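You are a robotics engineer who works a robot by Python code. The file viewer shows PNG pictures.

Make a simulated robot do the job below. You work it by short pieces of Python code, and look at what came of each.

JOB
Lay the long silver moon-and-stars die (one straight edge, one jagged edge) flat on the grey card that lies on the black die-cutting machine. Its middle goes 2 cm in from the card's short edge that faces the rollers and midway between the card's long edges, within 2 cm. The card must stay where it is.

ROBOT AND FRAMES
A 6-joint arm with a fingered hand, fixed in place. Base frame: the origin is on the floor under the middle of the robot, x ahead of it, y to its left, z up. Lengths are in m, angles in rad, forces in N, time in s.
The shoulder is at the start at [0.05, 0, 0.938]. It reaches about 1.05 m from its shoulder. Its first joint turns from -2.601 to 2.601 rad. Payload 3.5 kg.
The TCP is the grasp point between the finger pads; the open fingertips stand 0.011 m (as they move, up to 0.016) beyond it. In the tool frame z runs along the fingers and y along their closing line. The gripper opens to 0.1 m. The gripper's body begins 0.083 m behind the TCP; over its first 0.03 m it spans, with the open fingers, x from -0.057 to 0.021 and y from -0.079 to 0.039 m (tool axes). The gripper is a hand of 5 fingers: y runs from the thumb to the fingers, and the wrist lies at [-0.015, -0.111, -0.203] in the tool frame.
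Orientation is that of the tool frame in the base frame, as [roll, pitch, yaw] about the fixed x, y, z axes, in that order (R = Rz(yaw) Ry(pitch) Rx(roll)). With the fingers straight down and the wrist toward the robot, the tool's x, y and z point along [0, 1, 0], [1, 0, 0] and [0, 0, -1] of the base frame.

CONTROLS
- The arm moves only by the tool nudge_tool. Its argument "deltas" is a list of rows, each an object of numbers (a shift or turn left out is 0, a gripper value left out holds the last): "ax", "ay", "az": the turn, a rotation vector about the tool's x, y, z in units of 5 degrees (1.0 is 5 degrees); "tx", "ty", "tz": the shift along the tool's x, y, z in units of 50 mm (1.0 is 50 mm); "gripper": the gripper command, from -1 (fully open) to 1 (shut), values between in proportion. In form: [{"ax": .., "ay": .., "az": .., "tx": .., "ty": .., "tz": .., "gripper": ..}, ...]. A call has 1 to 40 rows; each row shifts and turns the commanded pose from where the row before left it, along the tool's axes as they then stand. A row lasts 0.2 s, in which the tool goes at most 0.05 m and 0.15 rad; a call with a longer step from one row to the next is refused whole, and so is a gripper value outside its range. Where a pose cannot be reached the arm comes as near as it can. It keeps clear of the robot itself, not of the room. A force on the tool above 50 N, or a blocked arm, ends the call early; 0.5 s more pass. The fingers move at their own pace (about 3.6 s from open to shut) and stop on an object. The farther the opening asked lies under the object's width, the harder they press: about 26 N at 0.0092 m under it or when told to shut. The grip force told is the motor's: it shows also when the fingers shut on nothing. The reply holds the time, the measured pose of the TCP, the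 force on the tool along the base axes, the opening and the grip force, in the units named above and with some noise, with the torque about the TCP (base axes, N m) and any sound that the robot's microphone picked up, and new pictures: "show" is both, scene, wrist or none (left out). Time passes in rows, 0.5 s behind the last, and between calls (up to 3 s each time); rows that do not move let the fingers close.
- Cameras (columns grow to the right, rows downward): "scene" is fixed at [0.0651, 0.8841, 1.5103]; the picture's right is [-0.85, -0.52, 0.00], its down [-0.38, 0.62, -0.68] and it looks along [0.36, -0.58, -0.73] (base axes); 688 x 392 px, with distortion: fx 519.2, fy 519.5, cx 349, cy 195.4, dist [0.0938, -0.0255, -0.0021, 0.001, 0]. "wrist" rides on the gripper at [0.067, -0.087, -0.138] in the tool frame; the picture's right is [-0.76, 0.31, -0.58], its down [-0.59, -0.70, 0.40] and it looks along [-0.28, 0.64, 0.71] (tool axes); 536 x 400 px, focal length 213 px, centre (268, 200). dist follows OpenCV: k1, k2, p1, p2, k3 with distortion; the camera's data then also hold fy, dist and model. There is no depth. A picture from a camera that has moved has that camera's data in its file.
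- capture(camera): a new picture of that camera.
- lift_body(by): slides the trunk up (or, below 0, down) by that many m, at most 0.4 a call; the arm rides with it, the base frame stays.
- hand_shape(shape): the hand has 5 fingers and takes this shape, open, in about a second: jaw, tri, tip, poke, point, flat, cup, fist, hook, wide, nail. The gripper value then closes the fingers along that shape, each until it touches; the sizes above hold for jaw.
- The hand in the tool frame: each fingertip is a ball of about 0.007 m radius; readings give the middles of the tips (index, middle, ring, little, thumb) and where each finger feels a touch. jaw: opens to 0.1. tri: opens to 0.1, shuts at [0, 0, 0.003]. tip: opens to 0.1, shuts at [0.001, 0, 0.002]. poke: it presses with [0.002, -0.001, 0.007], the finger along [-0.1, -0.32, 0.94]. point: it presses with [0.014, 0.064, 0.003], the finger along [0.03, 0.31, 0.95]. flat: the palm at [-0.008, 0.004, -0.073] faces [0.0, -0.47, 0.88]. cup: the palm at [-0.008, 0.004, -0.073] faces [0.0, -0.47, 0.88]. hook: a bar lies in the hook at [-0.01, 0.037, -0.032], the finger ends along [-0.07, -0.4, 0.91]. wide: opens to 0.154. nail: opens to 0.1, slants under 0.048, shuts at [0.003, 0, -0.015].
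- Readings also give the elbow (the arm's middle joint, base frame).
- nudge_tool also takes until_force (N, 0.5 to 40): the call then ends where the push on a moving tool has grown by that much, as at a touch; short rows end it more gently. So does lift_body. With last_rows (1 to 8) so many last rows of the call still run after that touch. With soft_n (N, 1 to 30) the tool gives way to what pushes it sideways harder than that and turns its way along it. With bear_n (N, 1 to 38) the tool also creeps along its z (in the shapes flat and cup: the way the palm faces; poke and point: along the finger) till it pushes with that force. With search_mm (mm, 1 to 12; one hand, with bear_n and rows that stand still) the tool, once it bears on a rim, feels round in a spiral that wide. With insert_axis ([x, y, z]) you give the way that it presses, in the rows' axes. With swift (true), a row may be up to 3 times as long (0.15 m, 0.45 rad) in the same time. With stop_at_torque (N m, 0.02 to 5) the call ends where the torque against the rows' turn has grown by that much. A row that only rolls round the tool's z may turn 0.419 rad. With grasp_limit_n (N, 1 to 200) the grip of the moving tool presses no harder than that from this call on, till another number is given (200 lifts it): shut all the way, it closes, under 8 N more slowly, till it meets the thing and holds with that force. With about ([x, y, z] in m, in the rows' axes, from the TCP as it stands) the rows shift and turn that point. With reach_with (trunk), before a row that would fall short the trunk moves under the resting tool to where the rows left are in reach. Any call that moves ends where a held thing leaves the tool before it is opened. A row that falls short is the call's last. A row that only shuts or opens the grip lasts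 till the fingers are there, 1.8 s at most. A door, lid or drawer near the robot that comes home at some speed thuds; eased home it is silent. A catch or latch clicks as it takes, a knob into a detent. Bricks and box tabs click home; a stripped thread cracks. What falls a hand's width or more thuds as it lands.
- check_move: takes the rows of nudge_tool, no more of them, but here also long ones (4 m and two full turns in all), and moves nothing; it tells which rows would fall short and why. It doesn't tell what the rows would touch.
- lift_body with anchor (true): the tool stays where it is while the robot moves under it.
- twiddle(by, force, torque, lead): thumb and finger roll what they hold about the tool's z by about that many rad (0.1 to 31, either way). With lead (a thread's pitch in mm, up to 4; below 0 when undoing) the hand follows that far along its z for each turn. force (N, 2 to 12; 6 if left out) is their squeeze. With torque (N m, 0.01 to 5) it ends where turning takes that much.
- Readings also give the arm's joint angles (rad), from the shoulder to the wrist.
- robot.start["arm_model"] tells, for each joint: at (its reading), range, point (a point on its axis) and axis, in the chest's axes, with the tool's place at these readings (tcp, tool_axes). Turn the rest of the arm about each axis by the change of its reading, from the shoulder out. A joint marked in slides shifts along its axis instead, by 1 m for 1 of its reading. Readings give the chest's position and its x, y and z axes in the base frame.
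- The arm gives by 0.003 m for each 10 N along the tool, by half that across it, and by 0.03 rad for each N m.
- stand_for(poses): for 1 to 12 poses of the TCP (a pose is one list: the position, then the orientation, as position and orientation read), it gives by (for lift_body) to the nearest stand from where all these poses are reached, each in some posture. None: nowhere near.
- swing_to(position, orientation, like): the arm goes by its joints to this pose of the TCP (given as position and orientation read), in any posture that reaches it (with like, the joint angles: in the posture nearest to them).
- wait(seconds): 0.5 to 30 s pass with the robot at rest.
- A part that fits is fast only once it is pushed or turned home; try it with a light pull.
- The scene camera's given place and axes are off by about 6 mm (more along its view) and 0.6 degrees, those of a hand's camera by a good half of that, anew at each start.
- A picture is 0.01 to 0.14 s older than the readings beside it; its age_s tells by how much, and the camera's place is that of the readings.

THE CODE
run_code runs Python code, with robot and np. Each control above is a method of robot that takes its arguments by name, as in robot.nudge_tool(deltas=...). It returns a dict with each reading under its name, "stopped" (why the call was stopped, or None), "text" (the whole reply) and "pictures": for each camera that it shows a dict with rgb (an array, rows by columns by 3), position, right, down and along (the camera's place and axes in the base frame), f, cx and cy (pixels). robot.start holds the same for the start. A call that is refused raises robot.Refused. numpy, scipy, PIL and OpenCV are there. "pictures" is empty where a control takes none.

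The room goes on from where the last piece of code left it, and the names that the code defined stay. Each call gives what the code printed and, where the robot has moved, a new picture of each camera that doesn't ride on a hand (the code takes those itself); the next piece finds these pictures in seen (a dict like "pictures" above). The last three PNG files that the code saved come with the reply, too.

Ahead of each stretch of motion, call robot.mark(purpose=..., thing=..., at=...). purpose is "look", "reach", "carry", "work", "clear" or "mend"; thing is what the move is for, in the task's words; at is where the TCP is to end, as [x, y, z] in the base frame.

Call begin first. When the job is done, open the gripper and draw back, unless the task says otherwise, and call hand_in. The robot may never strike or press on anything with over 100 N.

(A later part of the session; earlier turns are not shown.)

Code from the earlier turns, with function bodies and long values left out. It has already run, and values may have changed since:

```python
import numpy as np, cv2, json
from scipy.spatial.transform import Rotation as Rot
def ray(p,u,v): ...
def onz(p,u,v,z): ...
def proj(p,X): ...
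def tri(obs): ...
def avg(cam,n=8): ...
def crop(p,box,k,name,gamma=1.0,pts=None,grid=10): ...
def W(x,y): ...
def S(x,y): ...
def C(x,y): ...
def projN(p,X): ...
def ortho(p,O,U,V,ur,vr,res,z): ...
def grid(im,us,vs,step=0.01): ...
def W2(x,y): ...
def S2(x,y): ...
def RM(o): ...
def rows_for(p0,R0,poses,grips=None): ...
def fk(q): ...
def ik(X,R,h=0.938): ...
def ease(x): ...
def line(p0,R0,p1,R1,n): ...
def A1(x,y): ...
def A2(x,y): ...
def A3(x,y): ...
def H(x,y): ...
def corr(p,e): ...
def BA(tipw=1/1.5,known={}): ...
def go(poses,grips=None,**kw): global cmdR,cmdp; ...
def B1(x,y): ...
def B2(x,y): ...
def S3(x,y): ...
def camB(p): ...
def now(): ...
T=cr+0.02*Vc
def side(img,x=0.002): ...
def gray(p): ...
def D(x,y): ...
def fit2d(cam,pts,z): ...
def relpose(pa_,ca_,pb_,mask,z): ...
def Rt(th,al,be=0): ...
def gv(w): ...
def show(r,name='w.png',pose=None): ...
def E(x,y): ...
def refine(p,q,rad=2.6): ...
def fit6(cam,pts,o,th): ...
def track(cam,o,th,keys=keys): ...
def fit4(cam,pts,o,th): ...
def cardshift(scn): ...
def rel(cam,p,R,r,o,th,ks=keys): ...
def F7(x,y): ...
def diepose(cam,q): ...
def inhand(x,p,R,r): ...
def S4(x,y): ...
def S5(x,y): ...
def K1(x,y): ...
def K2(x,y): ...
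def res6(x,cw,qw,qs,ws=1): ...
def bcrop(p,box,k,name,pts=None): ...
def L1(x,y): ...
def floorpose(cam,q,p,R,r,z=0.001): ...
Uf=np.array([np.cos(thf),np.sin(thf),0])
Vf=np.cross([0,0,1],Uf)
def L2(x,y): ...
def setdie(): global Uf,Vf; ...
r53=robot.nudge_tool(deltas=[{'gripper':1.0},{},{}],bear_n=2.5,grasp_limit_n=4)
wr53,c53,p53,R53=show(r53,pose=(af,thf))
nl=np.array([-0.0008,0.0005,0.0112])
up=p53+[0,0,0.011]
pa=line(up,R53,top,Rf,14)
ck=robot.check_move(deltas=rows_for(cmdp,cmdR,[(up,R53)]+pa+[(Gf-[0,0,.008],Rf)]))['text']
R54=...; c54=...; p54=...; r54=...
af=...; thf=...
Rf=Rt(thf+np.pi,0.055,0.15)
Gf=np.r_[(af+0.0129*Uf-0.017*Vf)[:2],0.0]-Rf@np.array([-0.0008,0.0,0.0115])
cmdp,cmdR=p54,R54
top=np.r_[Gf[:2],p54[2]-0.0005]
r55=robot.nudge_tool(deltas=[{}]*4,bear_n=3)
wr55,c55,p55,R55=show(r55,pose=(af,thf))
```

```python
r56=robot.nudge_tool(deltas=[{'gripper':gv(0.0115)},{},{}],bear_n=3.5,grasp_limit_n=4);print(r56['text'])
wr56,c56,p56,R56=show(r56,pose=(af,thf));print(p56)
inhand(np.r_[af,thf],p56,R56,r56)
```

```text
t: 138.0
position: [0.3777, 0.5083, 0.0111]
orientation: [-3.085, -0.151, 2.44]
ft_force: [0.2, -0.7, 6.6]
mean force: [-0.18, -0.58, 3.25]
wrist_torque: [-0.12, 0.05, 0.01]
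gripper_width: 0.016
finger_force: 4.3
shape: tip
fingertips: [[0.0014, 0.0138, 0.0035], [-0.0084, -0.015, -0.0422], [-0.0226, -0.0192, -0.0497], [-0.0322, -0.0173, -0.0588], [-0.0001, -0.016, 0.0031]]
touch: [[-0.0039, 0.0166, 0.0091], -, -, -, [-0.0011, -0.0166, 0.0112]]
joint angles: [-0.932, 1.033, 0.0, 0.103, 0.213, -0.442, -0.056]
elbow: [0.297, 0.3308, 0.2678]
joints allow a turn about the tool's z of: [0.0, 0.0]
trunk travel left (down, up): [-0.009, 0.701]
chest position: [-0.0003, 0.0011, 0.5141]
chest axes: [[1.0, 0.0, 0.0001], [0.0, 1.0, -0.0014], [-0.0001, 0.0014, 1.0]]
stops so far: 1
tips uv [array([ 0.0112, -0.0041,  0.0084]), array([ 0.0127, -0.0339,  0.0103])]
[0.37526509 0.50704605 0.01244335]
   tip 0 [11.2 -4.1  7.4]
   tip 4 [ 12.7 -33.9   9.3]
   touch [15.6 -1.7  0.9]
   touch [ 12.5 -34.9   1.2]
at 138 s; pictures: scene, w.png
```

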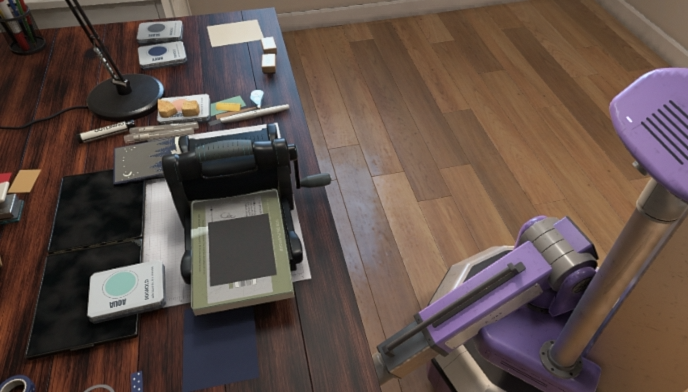

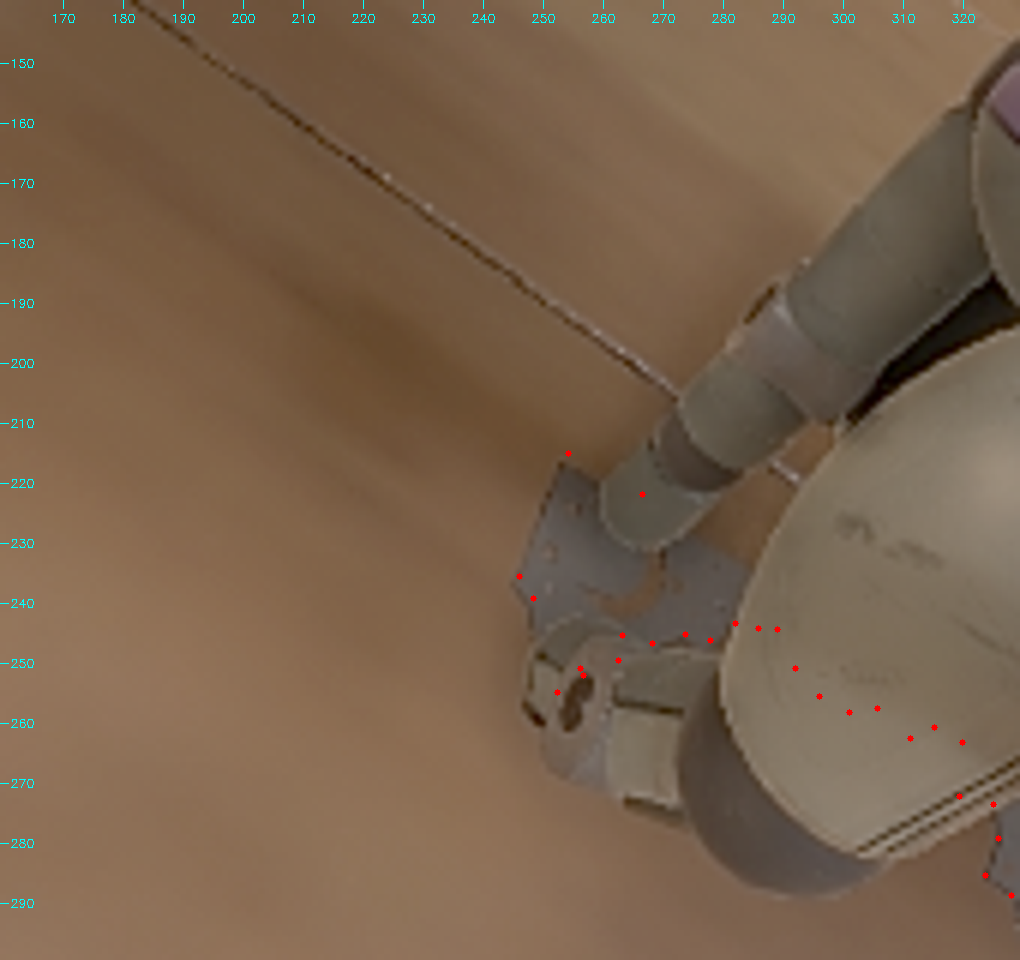

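```python
cmdp,cmdR=p56,R56
robot.mark(purpose='carry',thing='long silver moon-and-stars die',at=[float(T[0]),float(T[1]),0.823])
r57=go([(p56+[0,0,d],R56) for d in (0.001,0.002,0.0035,0.005,0.0065)])
wr57,c57,p57,R57=show(r57,pose=(af,thf));print(p57)
bcrop(wr56,(215,175,355,305),8,'w2.png');bcrop(wr57,(215,175,355,305),8,'w3.png')
```

```text
t: 138.9
position: [0.3763, 0.5085, 0.0133]
orientation: [-3.085, -0.151, 2.44]
ft_force: [-0.8, 0.5, 1.0]
wrist_torque: [0.01, 0.0, -0.02]
gripper_width: 0.0098
finger_force: 0.1
shape: tip
fingertips: [[0.0, 0.0131, 0.0029], [-0.0089, -0.0116, -0.0329], [-0.0238, -0.0168, -0.0408], [-0.0335, -0.0164, -0.0515], [0.0001, -0.0127, 0.0038]]
joint angles: [-0.932, 1.037, 0.0, 0.101, 0.211, -0.443, -0.056]
elbow: [0.2959, 0.3357, 0.2694]
joints allow a turn about the tool's z of: [0.0, 0.0]
trunk travel left (down, up): [-0.009, 0.701]
chest position: [-0.0002, 0.0013, 0.514]
chest axes: [[1.0, 0.0, -0.0001], [0.0, 1.0, -0.0017], [0.0001, 0.0017, 1.0]]
stops so far: 1
stopped in row 4: the held thing left the tool; the commanded pose is now the measured one
tips uv [array([ 0.0132, -0.0028,  0.0108]), array([ 0.0129, -0.0286,  0.0113])]
[0.37690097 0.50824027 0.01436054]
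at 139 s; pictures: scene, w.png, w2.png, w3.png
```

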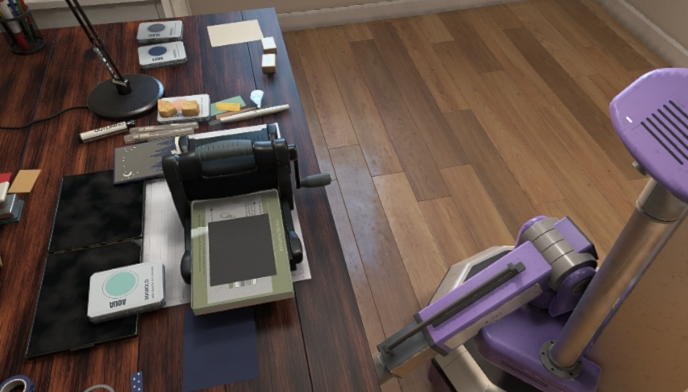

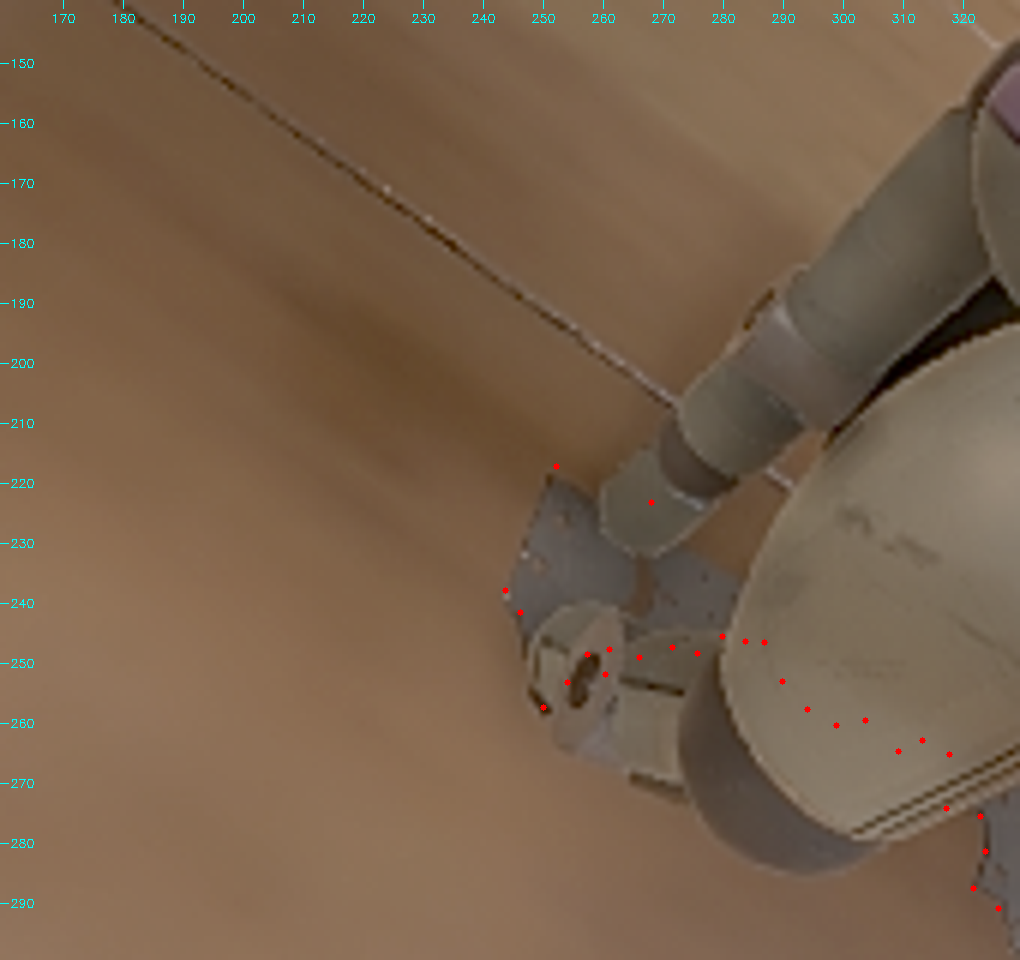

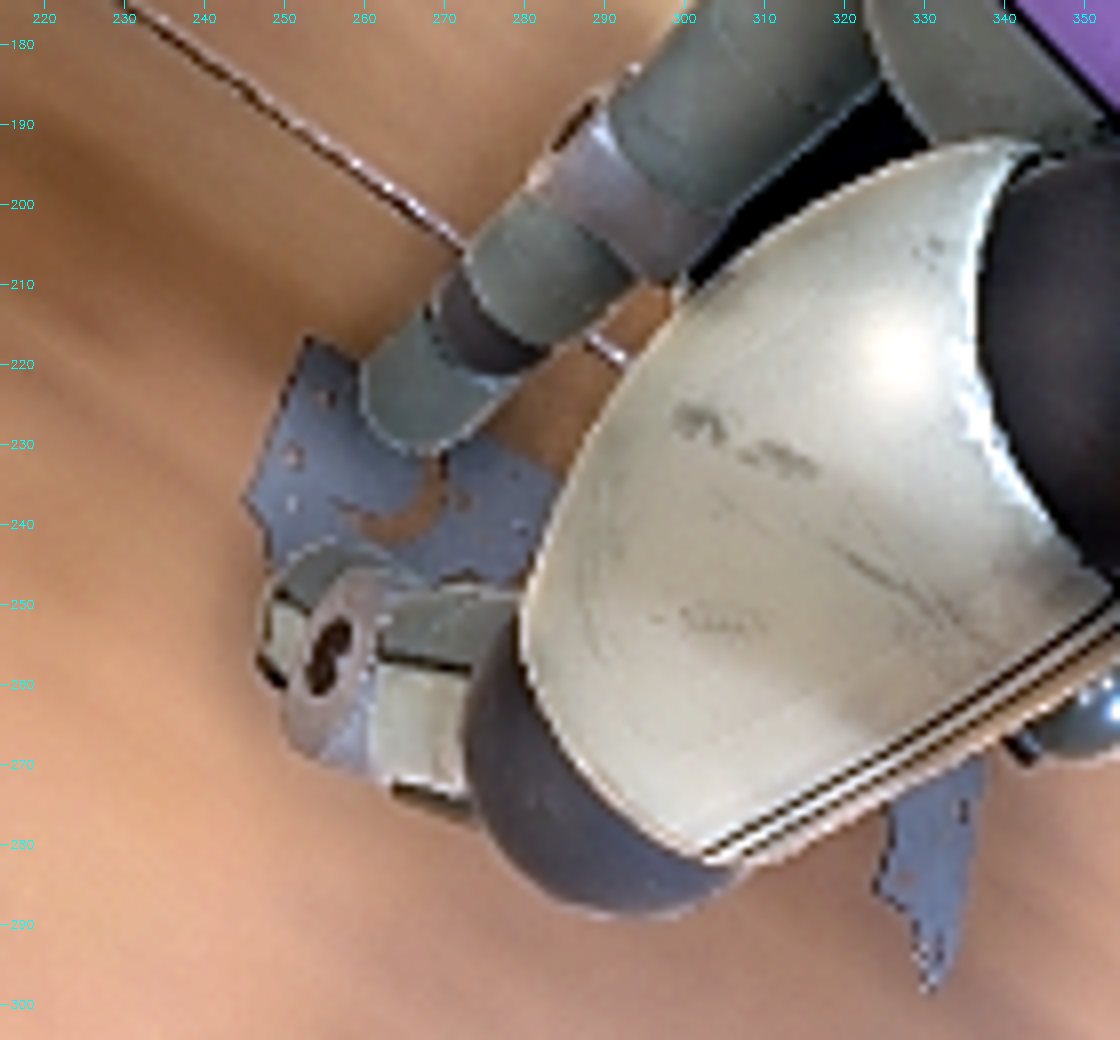

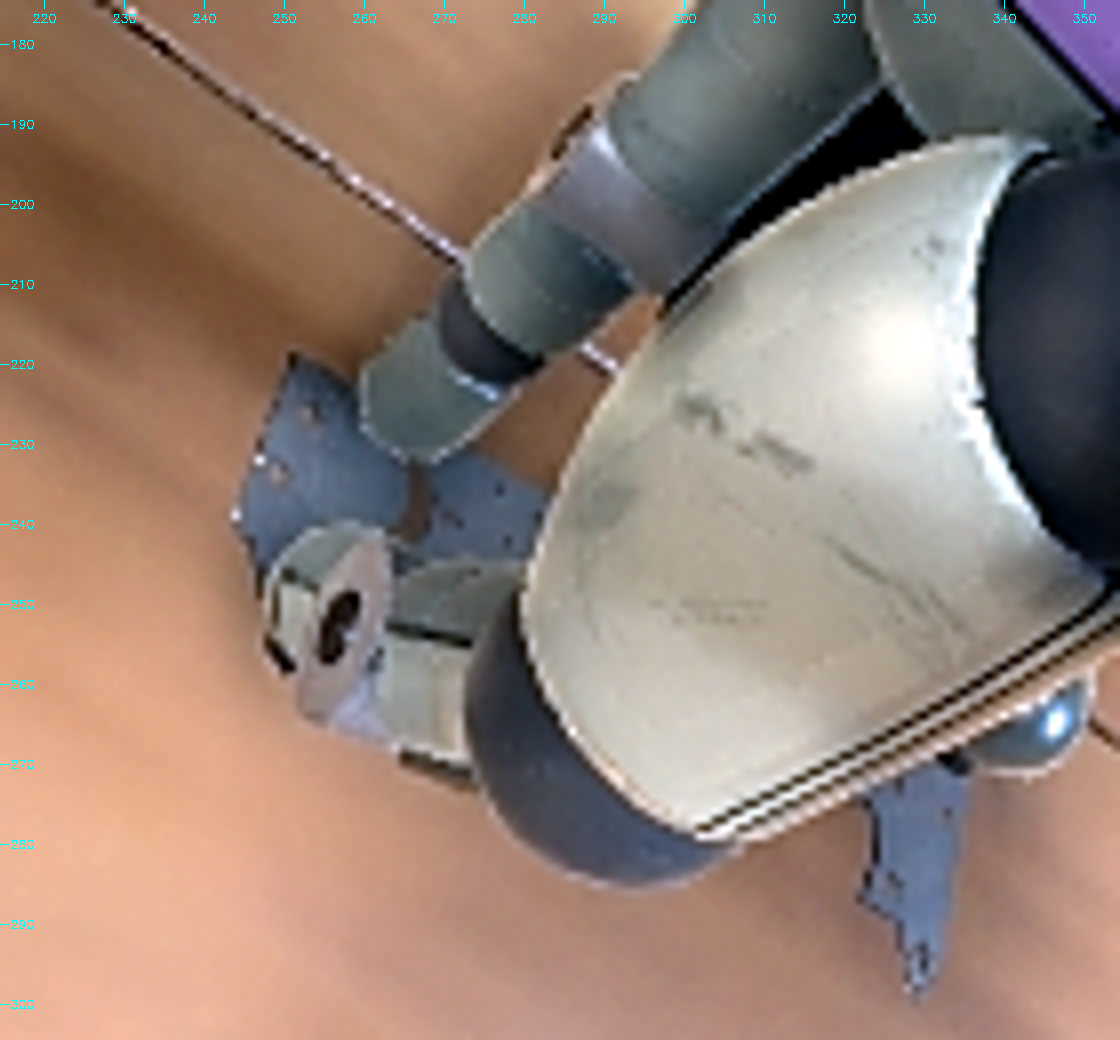

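```python
af,thf=floorpose(c57,dict(near=L2(293,352),shn=L2(230,515),s11=L2(311,412),s10=L2(277,472),s8=L2(448,516),tip=L2(917,1002),s1=L2(922,955),s2=L2(893,880),d8=L2(500,491),d7=L2(508,540)),p57,R57,r57);setdie()
Rf=Rt(thf+np.pi,-0.025,0.05)
Gf=np.r_[(af+0.0535*Uf-0.007*Vf)[:2],0.0]-Rf@np.array([-0.005,-0.001,0.0126]);print(Gf,ik(Gf,Rf,0.514))
robot.mark(purpose='mend',thing='long silver moon-and-stars die',at=[float(x) for x in Gf])
cmdp,cmdR=p57,R57
up=p57+[0,0,0.011];top=Gf+[0,0,0.006]
pa=line(up,R57,top,Rf,14)
ck=robot.check_move(deltas=rows_for(cmdp,cmdR,[(up,R57)]+pa+[(Gf-[0,0,d],Rf) for d in (.005,.01,.015,.02)]))['text'];print(ck)
```

```text
flat [0.3754 0.5284 0.001 ] -38.05 0.0006 | z free [ 0.3754  0.5285  0.001  -0.6644] 0.59 | 6dof [ 0.3769  0.5291 -0.0015] [  1.5  -1.8 -38.8] 0.6
   tip 0 [13.5 -2.1  9.8]
   tip 4 [ 12.6 -27.9  10.3]
[0.41022384 0.49318272 0.01285517] (array([-0.899,  1.022, -0.   ,  0.1  ,  0.124, -0.354, -0.092]), np.float64(0.0))
would fall short: row 19 (row 19: the arm would meet the robot's body; short by 0.004 m and 0.0 rad; no clear posture reaches the last pose from here; it does with the tool turned by [-0.209, 0.157, 0.017] rad about the base axes; with reach_with the robot looks for a place from which the rows are in reach)
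fingertips at the last pose, as now bent (base frame): [[0.417, 0.504, -0.01], [0.41, 0.476, 0.024], [0.419, 0.463, 0.032], [0.427, 0.457, 0.041], [0.402, 0.483, -0.011]]
at 139 s; pictures: scene
```

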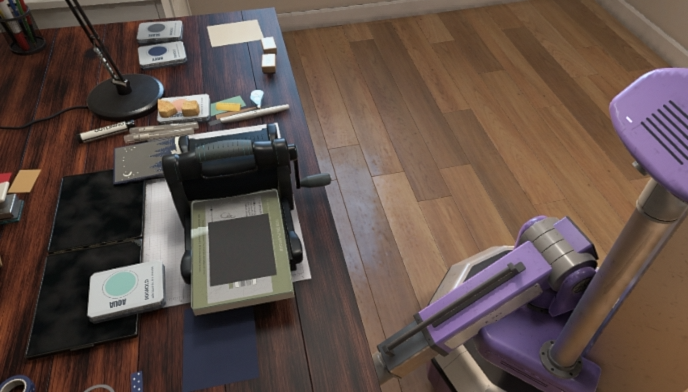

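```python
r=go([(p57+[0,0,.005],R57),(up,R57)],grasp_limit_n=10)
if not r['stopped']:
    robot.hand_shape(shape='tri')
    r58=go(pa,[gv(0.003)]+[None]*13)
    wr58,c58,p58,R58=show(r58,pose=(af,thf));print(p58)
    bcrop(wr58,(185,175,325,305),8,'w2.png',pts=[proj(c58,p58+R58@np.array(r58['fingertips'][i])) for i in (0,1,4)])
```

```text
t: 139.9
position: [0.377, 0.5072, 0.0244]
orientation: [-3.085, -0.151, 2.44]
ft_force: [-0.4, 0.1, -0.3]
wrist_torque: [0.02, -0.03, -0.01]
gripper_width: 0.0106
finger_force: 0.0
shape: tip
fingertips: [[0.0, 0.0131, 0.0029], [-0.0078, -0.0124, -0.0333], [-0.0243, -0.0163, -0.0407], [-0.0329, -0.016, -0.0489], [0.0005, -0.014, 0.0028]]
joint angles: [-0.932, 1.054, 0.0, 0.096, 0.204, -0.459, -0.047]
elbow: [0.2969, 0.3323, 0.2789]
joints allow a turn about the tool's z of: [0.0, 0.0]
trunk travel left (down, up): [-0.009, 0.701]
chest position: [-0.0002, 0.0013, 0.514]
chest axes: [[1.0, 0.0, -0.0001], [0.0, 1.0, -0.0017], [0.0001, 0.0017, 1.0]]
stops so far: 1
t: 144.1
position: [0.4095, 0.4941, 0.0177]
orientation: [3.119, -0.057, 2.477]
ft_force: [0.3, 0.1, -0.1]
wrist_torque: [0.01, 0.03, 0.04]
gripper_width: 0.0115
finger_force: 0.1
shape: tri
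fingertips: [[0.0093, 0.0115, 0.0033], [-0.0088, 0.0089, 0.0044], [-0.0243, -0.0163, -0.0407], [-0.0329, -0.016, -0.0489], [-0.0006, -0.0171, 0.0032]]
joint angles: [-0.895, 1.031, 0.0, 0.096, 0.14, -0.365, -0.103]
elbow: [0.3064, 0.3222, 0.2714]
joints allow a turn about the tool's z of: [0.0, 0.0]
trunk travel left (down, up): [-0.009, 0.701]
chest position: [-0.0002, 0.0013, 0.514]
chest axes: [[1.0, 0.0, -0.0002], [0.0, 1.0, -0.0017], [0.0002, 0.0017, 1.0]]
stops so far: 1
tips uv [array([0.0393, 0.0055, 0.0172]), array([ 0.0491, -0.0231,  0.0161])]
[0.41002628 0.49365374 0.01972271]
at 144 s; pictures: scene, w.png, w2.png
```

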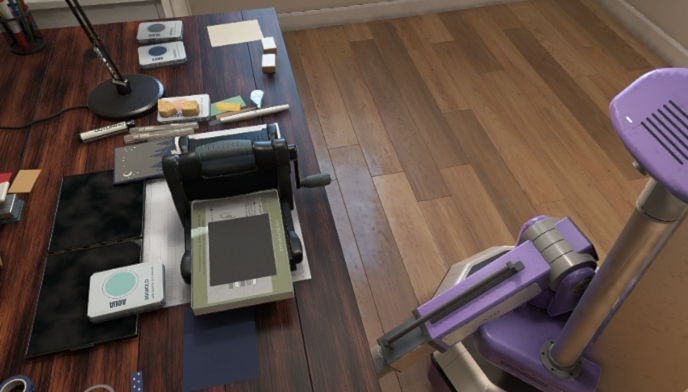

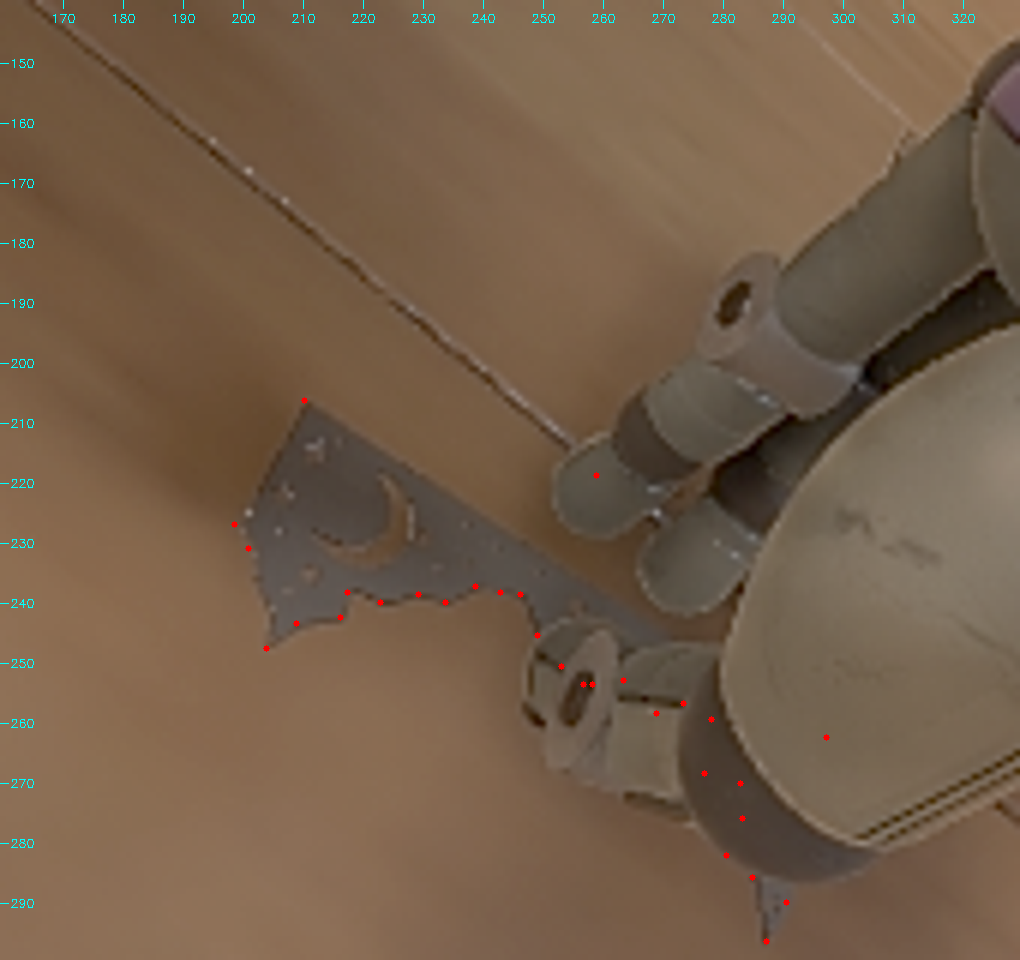

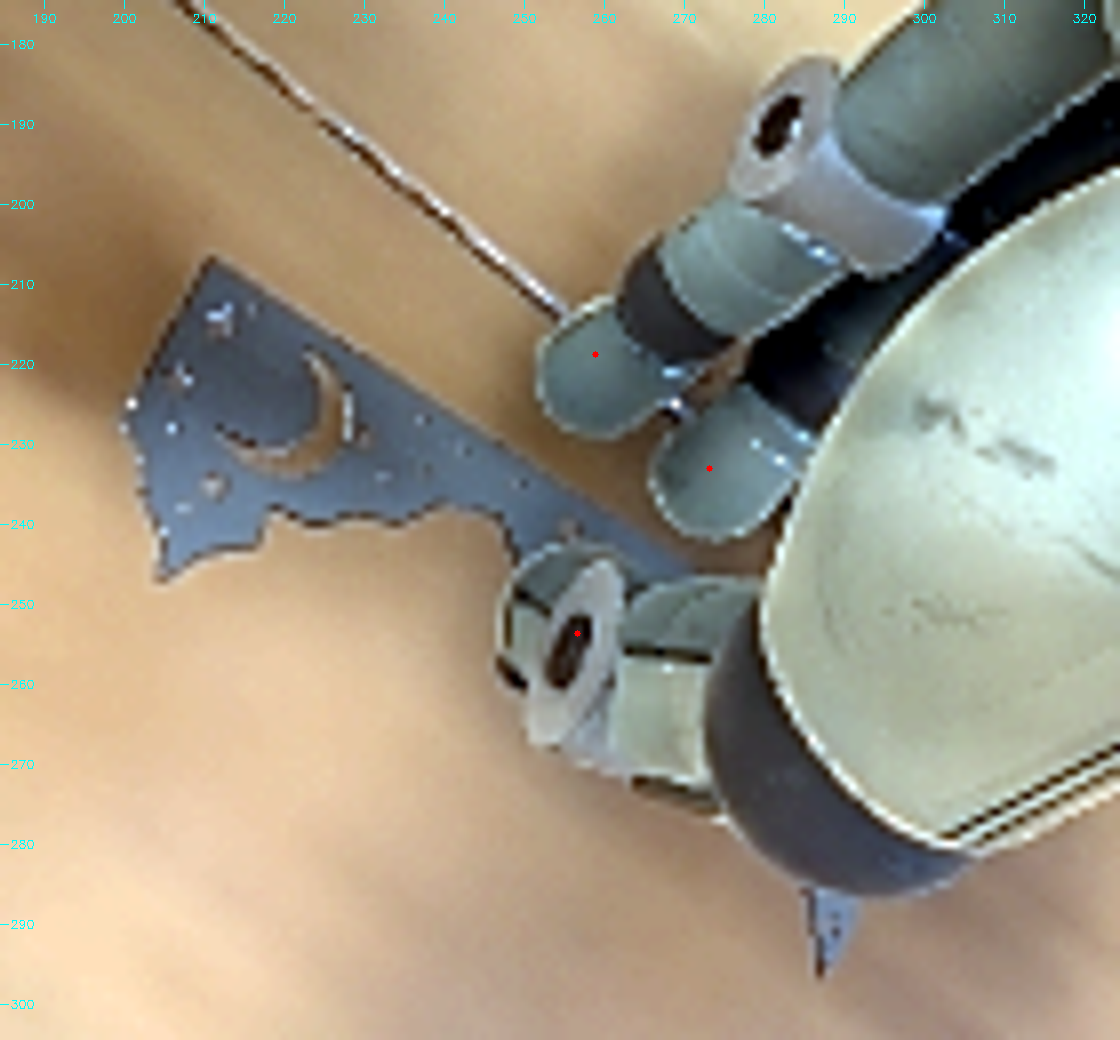

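```python
import inspect
wr,c,p,R=show(r58,pose=(af,thf))
from PIL import Image
Image.fromarray(wr['rgb']).resize((1072,800),Image.LANCZOS).save('full.png')
sc=avg('scene');Image.fromarray(sc['rgb']).resize((1376,784),Image.LANCZOS).save('sc.png')
print(p,R)
```

```text
tips uv [array([0.0393, 0.0055, 0.0172]), array([ 0.0491, -0.0231,  0.0161])]
[0.41002628 0.49365374 0.01972271] [[-0.78491248  0.61891229 -0.02932528]
 [ 0.61704523  0.7850908   0.05373648]
 [ 0.05628117  0.02408341 -0.99812445]]
at 144 s; pictures: w.png, full.png, sc.png
```

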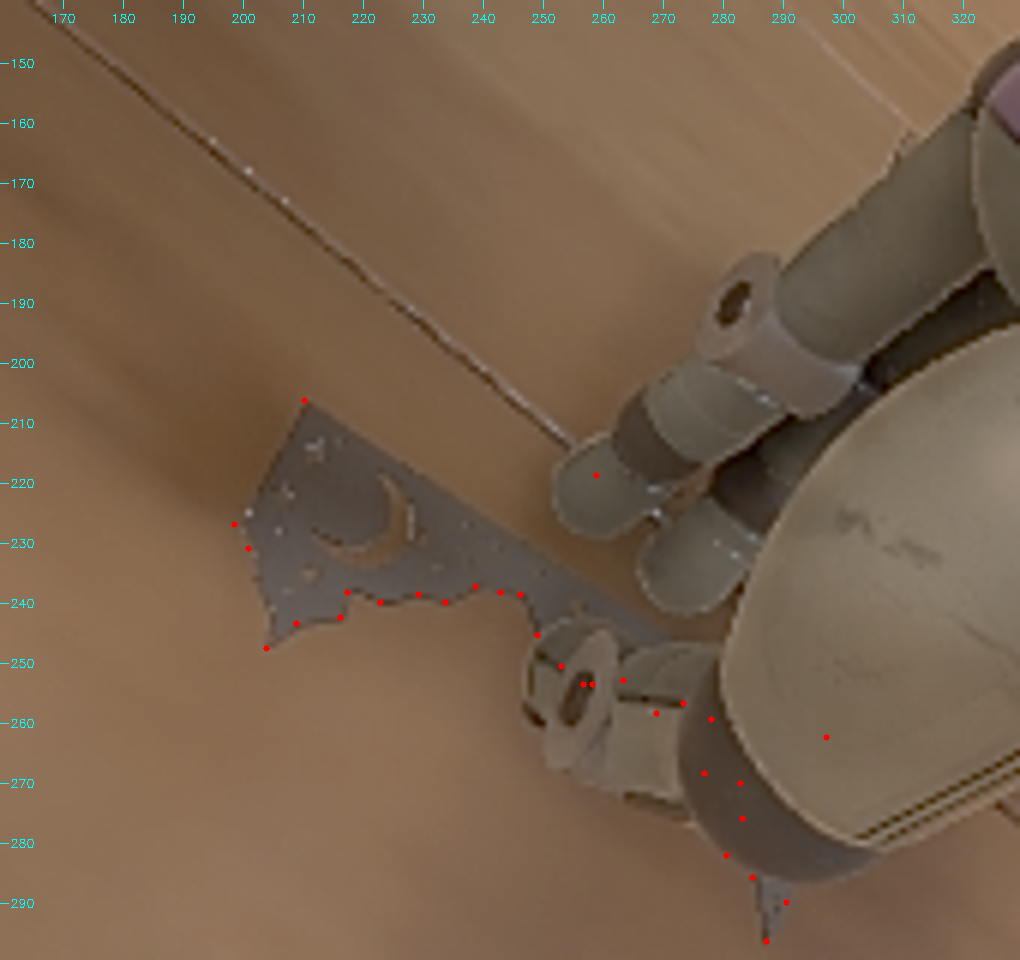

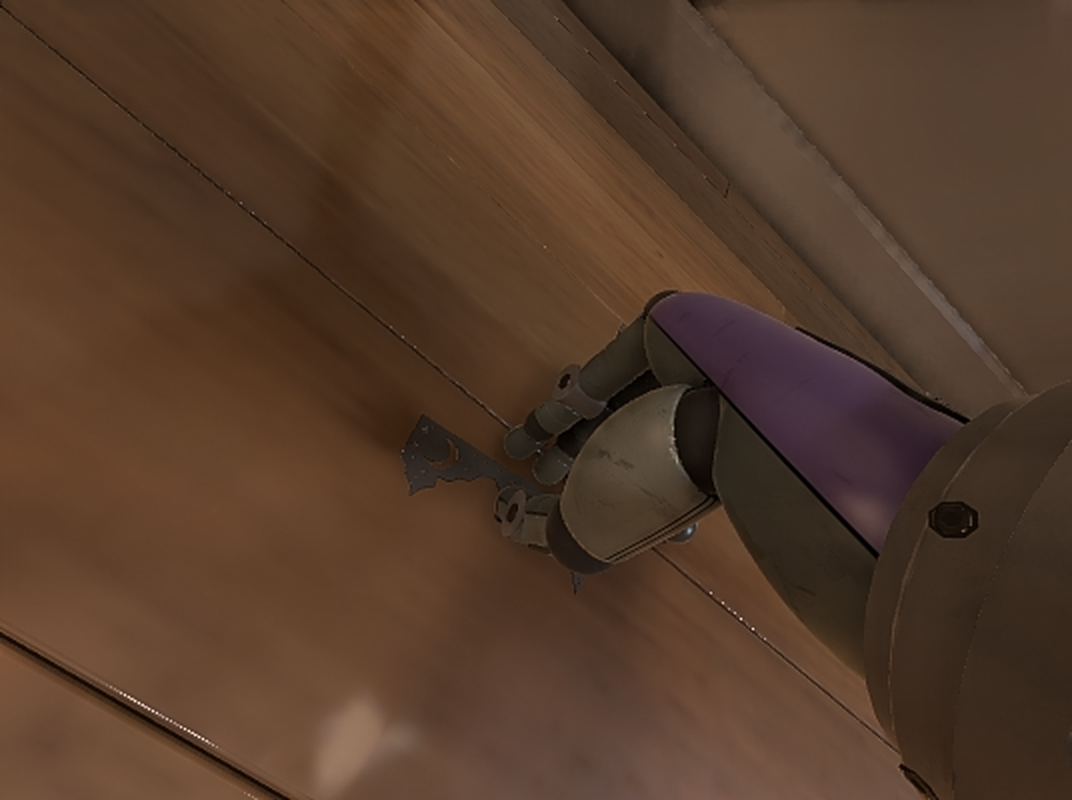

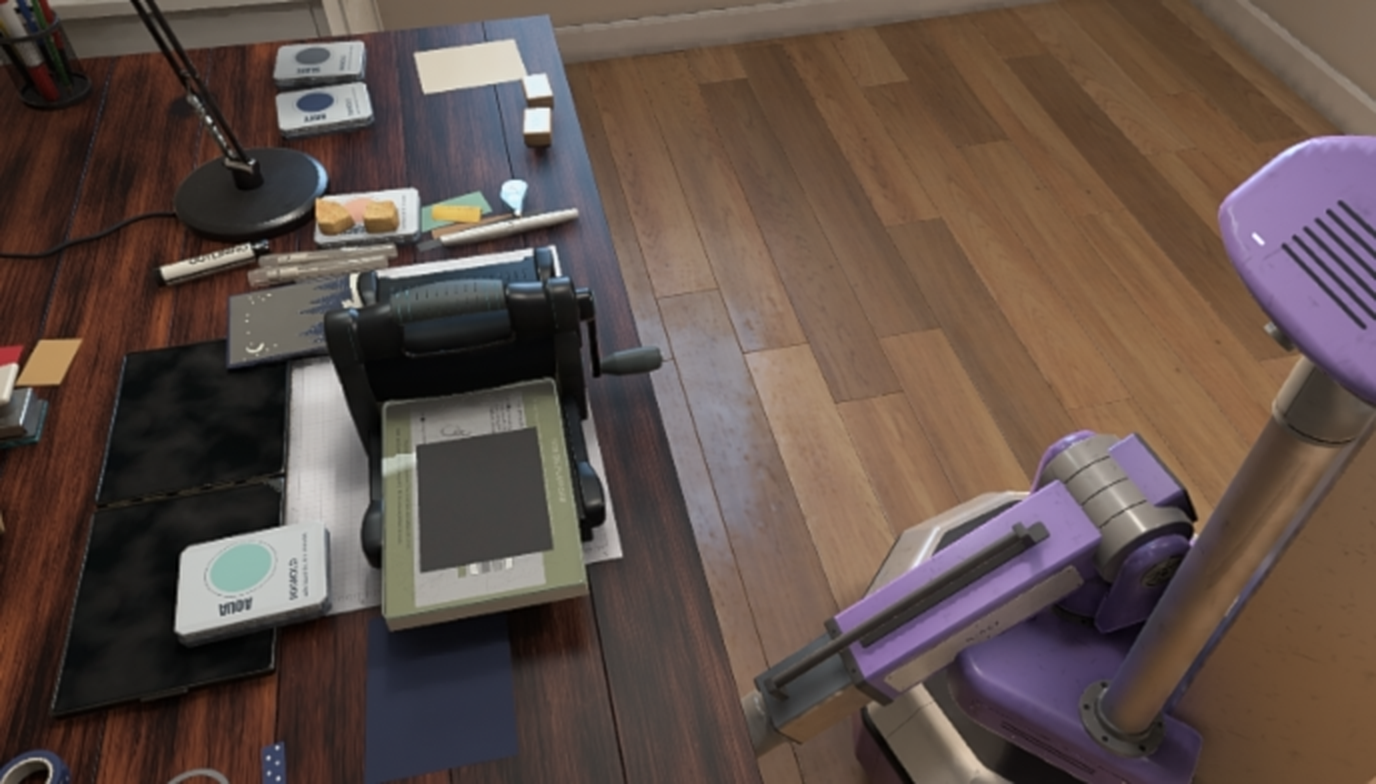

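```python
robot.mark(purpose='mend',thing='long silver moon-and-stars die',at=[float(x) for x in Gf])
poses=[(cmdp.copy(),Rf)]*2+[(np.r_[Gf[:2],z],Rf) for z in np.arange(0.017,0.0089,-0.001)]
r59=go(poses,until_force=4)
p59=np.array(r59['position']);R59=RM(r59['orientation'])
def inh(r,p=None,R=None):
    p=np.array(r['position']) if p is None else p;R=RM(r['orientation']) if R is None else R
    Rd_=Rot.from_euler('z',thf).as_matrix()
    for i in (0,1,4): print('   tip',i,(1000*Rd_.T@(p+R@np.array(r['fingertips'][i])-af)).round(1))
    for i,tt in enumerate(r.get('touch') or []):
        if tt: print('   touch',i,(1000*Rd_.T@(p+R@np.array(tt,float)-af)).round(1))
wr,c,p,R=show(r59,pose=(af,thf));inh(r59);inh(r59,p,R)
```

```text
t: 146.7
position: [0.4101, 0.4934, 0.0123]
orientation: [3.119, -0.057, 2.477]
ft_force: [-0.1, 0.3, 0.3]
wrist_torque: [-0.02, -0.02, 0.0]
gripper_width: 0.0033
finger_force: 0.0
shape: tri
fingertips: [[0.0086, 0.0094, 0.0024], [-0.0077, 0.0073, 0.0049], [-0.0238, -0.0159, -0.0417], [-0.0329, -0.016, -0.0489], [0.0, -0.009, 0.0032]]
joint angles: [-0.897, 1.023, 0.0, 0.099, 0.143, -0.356, -0.105]
elbow: [0.3037, 0.3187, 0.2675]
joints allow a turn about the tool's z of: [0.0, 0.0]
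trunk travel left (down, up): [-0.009, 0.701]
chest position: [-0.0002, 0.0012, 0.514]
chest axes: [[1.0, 0.0, -0.0002], [0.0, 1.0, -0.0016], [0.0002, 0.0016, 1.0]]
stops so far: 1
stopped in row 10: the force on the tool changed by as much as was asked; the commanded pose now lies on the row's line, as far along as the tool got
tips uv [array([0.0401, 0.0038, 0.012 ]), array([ 0.0485, -0.0146,  0.0103])]
   tip 0 [40.2  3.2  9.6]
   tip 1 [56.3  1.2  6.1]
   tip 4 [ 48.7 -15.1   7.9]
   tip 0 [40.1  3.8 11. ]
   tip 1 [56.2  1.7  7.6]
   tip 4 [ 48.5 -14.6   9.3]
at 147 s; pictures: scene, w.png
```

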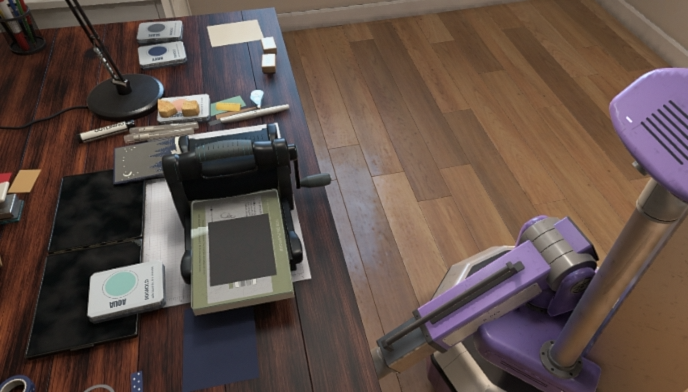

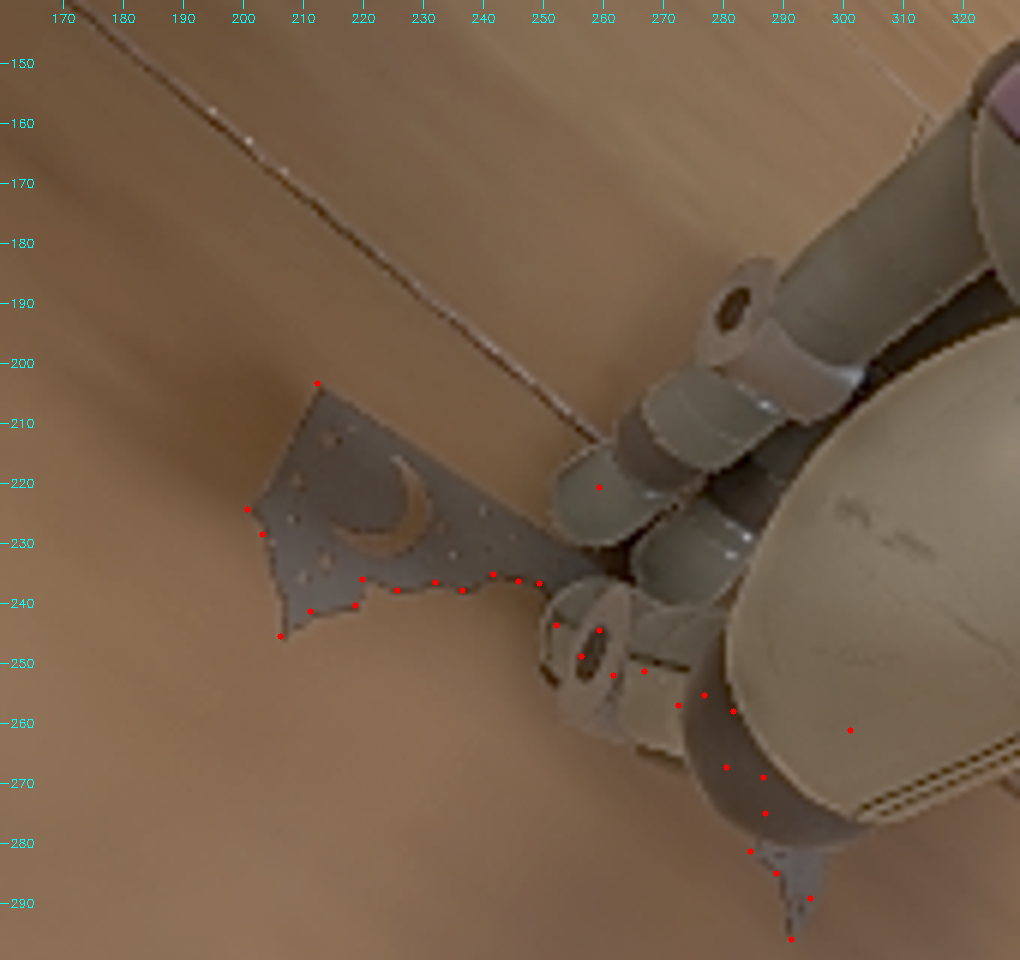

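```python
cmdp,cmdR=p59.copy(),R59
r60=go([(cmdp.copy(),cmdR)]*5,bear_n=16)
p60=np.array(r60['position']);R60=RM(r60['orientation'])
wr,c,p,R=show(r60,pose=(af,thf));inh(r60);inh(r60,p,R)
```

```text
t: 148.1
position: [0.4087, 0.4942, 0.0113]
orientation: [3.119, -0.057, 2.477]
ft_force: [-2.2, -1.0, 15.4]
mean force: [-1.52, -1.17, 14.34]
wrist_torque: [-0.08, 0.01, 0.04]
gripper_width: 0.0042
finger_force: 0.1
shape: tri
fingertips: [[0.0086, 0.0094, 0.0024], [-0.0094, 0.0079, 0.0029], [-0.0238, -0.0159, -0.0417], [-0.0329, -0.016, -0.0489], [0.0006, -0.0099, 0.0023]]
touch: [-, [-0.012, 0.0091, 0.0118], -, -, [0.0037, -0.0119, 0.0122]]
joint angles: [-0.897, 1.023, 0.0, 0.101, 0.143, -0.356, -0.105]
elbow: [0.3052, 0.3182, 0.2612]
joints allow a turn about the tool's z of: [0.0, 0.0]
trunk travel left (down, up): [-0.009, 0.701]
chest position: [-0.0006, 0.0008, 0.5141]
chest axes: [[1.0, 0.0, 0.0005], [0.0, 1.0, -0.0008], [-0.0005, 0.0008, 1.0]]
stops so far: 1
tips uv [array([0.0399, 0.0043, 0.0109]), array([ 0.0479, -0.015 ,  0.01  ])]
   tip 0 [38.6  3.   8.6]
   tip 1 [56.5  1.5  7. ]
   tip 4 [ 46.6 -16.3   7.8]
   touch 1 [58.6  2.9 -2. ]
   touch 4 [ 42.9 -18.1  -1.9]
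   tip 0 [39.9  4.3  9.9]
   tip 1 [57.9  2.8  8.3]
   tip 4 [ 47.9 -15.    9. ]
   touch 1 [60.   4.2 -0.7]
   touch 4 [ 44.2 -16.8  -0.7]
at 148 s; pictures: scene, w.png
```

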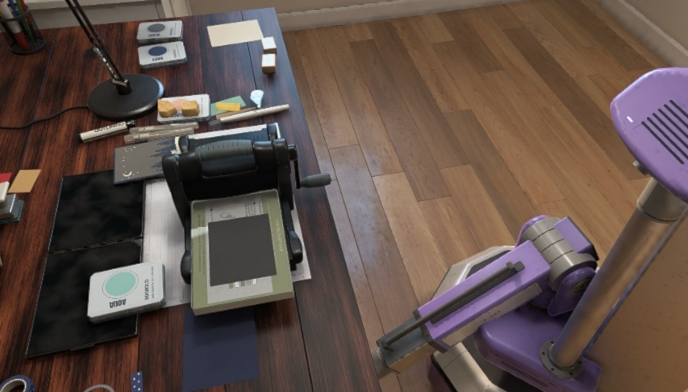

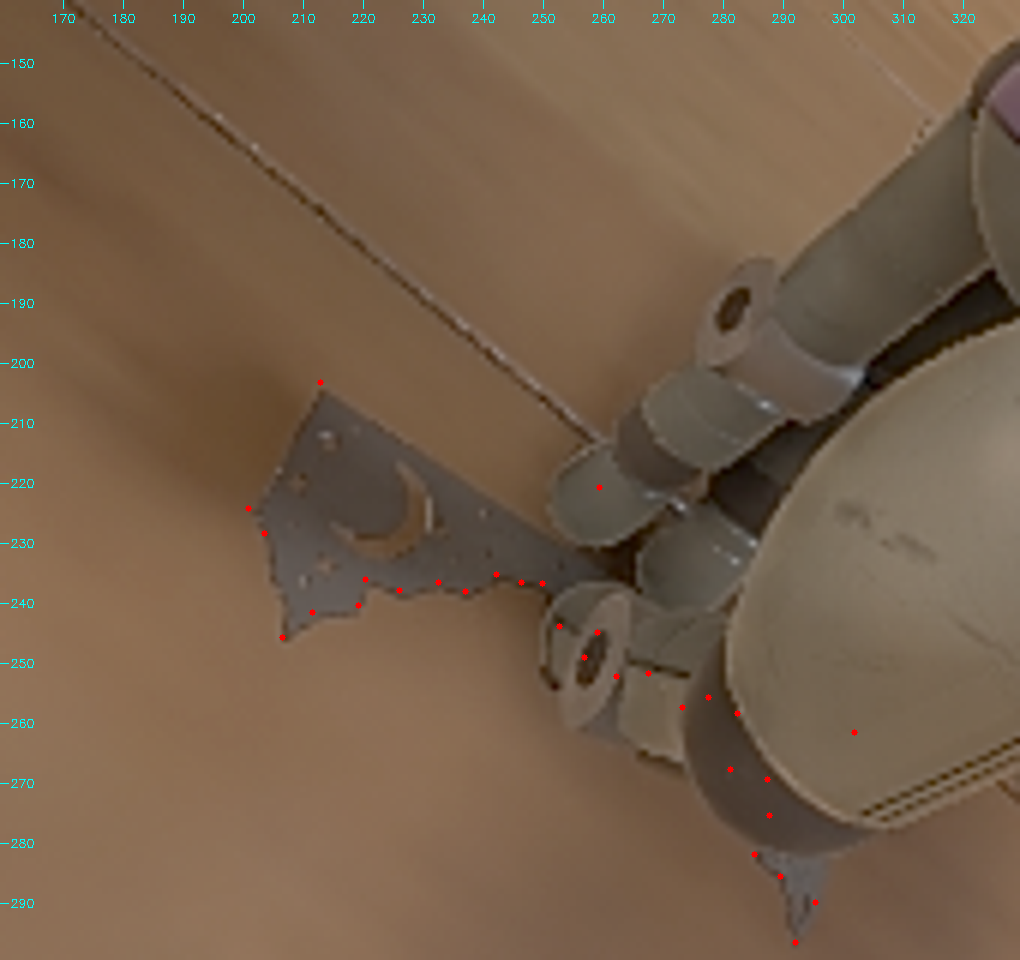

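```python
cmdp,cmdR=p60.copy(),R60
r61=go([(cmdp.copy(),cmdR)]*6,grips=[None,None,None,1,None,None],bear_n=21,grasp_limit_n=20)
p61=np.array(r61['position']);R61=RM(r61['orientation'])
wr,c,p,R=show(r61,pose=(af,thf));inh(r61);inh(r61,p,R)
```

```text
t: 150.3
position: [0.4091, 0.4934, 0.0115]
orientation: [3.124, -0.05, 2.475]
ft_force: [-6.8, -8.6, 20.5]
mean force: [-4.2, -5.55, 20.62]
wrist_torque: [-0.18, 0.24, 0.05]
gripper_width: 0.0002
finger_force: 11.2
shape: tri
fingertips: [[0.0081, 0.0029, 0.0007], [-0.0088, 0.0007, 0.002], [-0.0229, -0.0178, -0.0469], [-0.032, -0.0171, -0.0549], [0.0018, -0.0072, 0.0031]]
touch: [-, -, -, -, [0.003, -0.008, 0.0105]]
joint angles: [-0.899, 1.023, 0.0, 0.099, 0.12, -0.361, -0.086]
elbow: [0.3049, 0.32, 0.2643]
joints allow a turn about the tool's z of: [0.0, 0.0]
trunk travel left (down, up): [-0.009, 0.701]
chest position: [-0.0003, 0.0006, 0.5134]
chest axes: [[1.0, -0.0001, 0.0007], [0.0001, 1.0, -0.0006], [-0.0007, 0.0006, 1.0]]
stops so far: 1
tips uv [array([ 0.0391, -0.0057,  0.0124]), array([ 0.0453, -0.0158,  0.0095])]
   tip 0 [40.  -3.9 10.3]
   tip 1 [56.8 -6.1  8.1]
   tip 4 [ 46.1 -14.    7.4]
   touch 4 [ 44.6 -14.6   0. ]
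   tip 0 [39.1 -5.7 11.4]
   tip 1 [56.  -7.9  9.2]
   tip 4 [ 45.3 -15.8   8.5]
   touch 4 [ 43.8 -16.5   1.2]
at 150 s; pictures: scene, w.png
```

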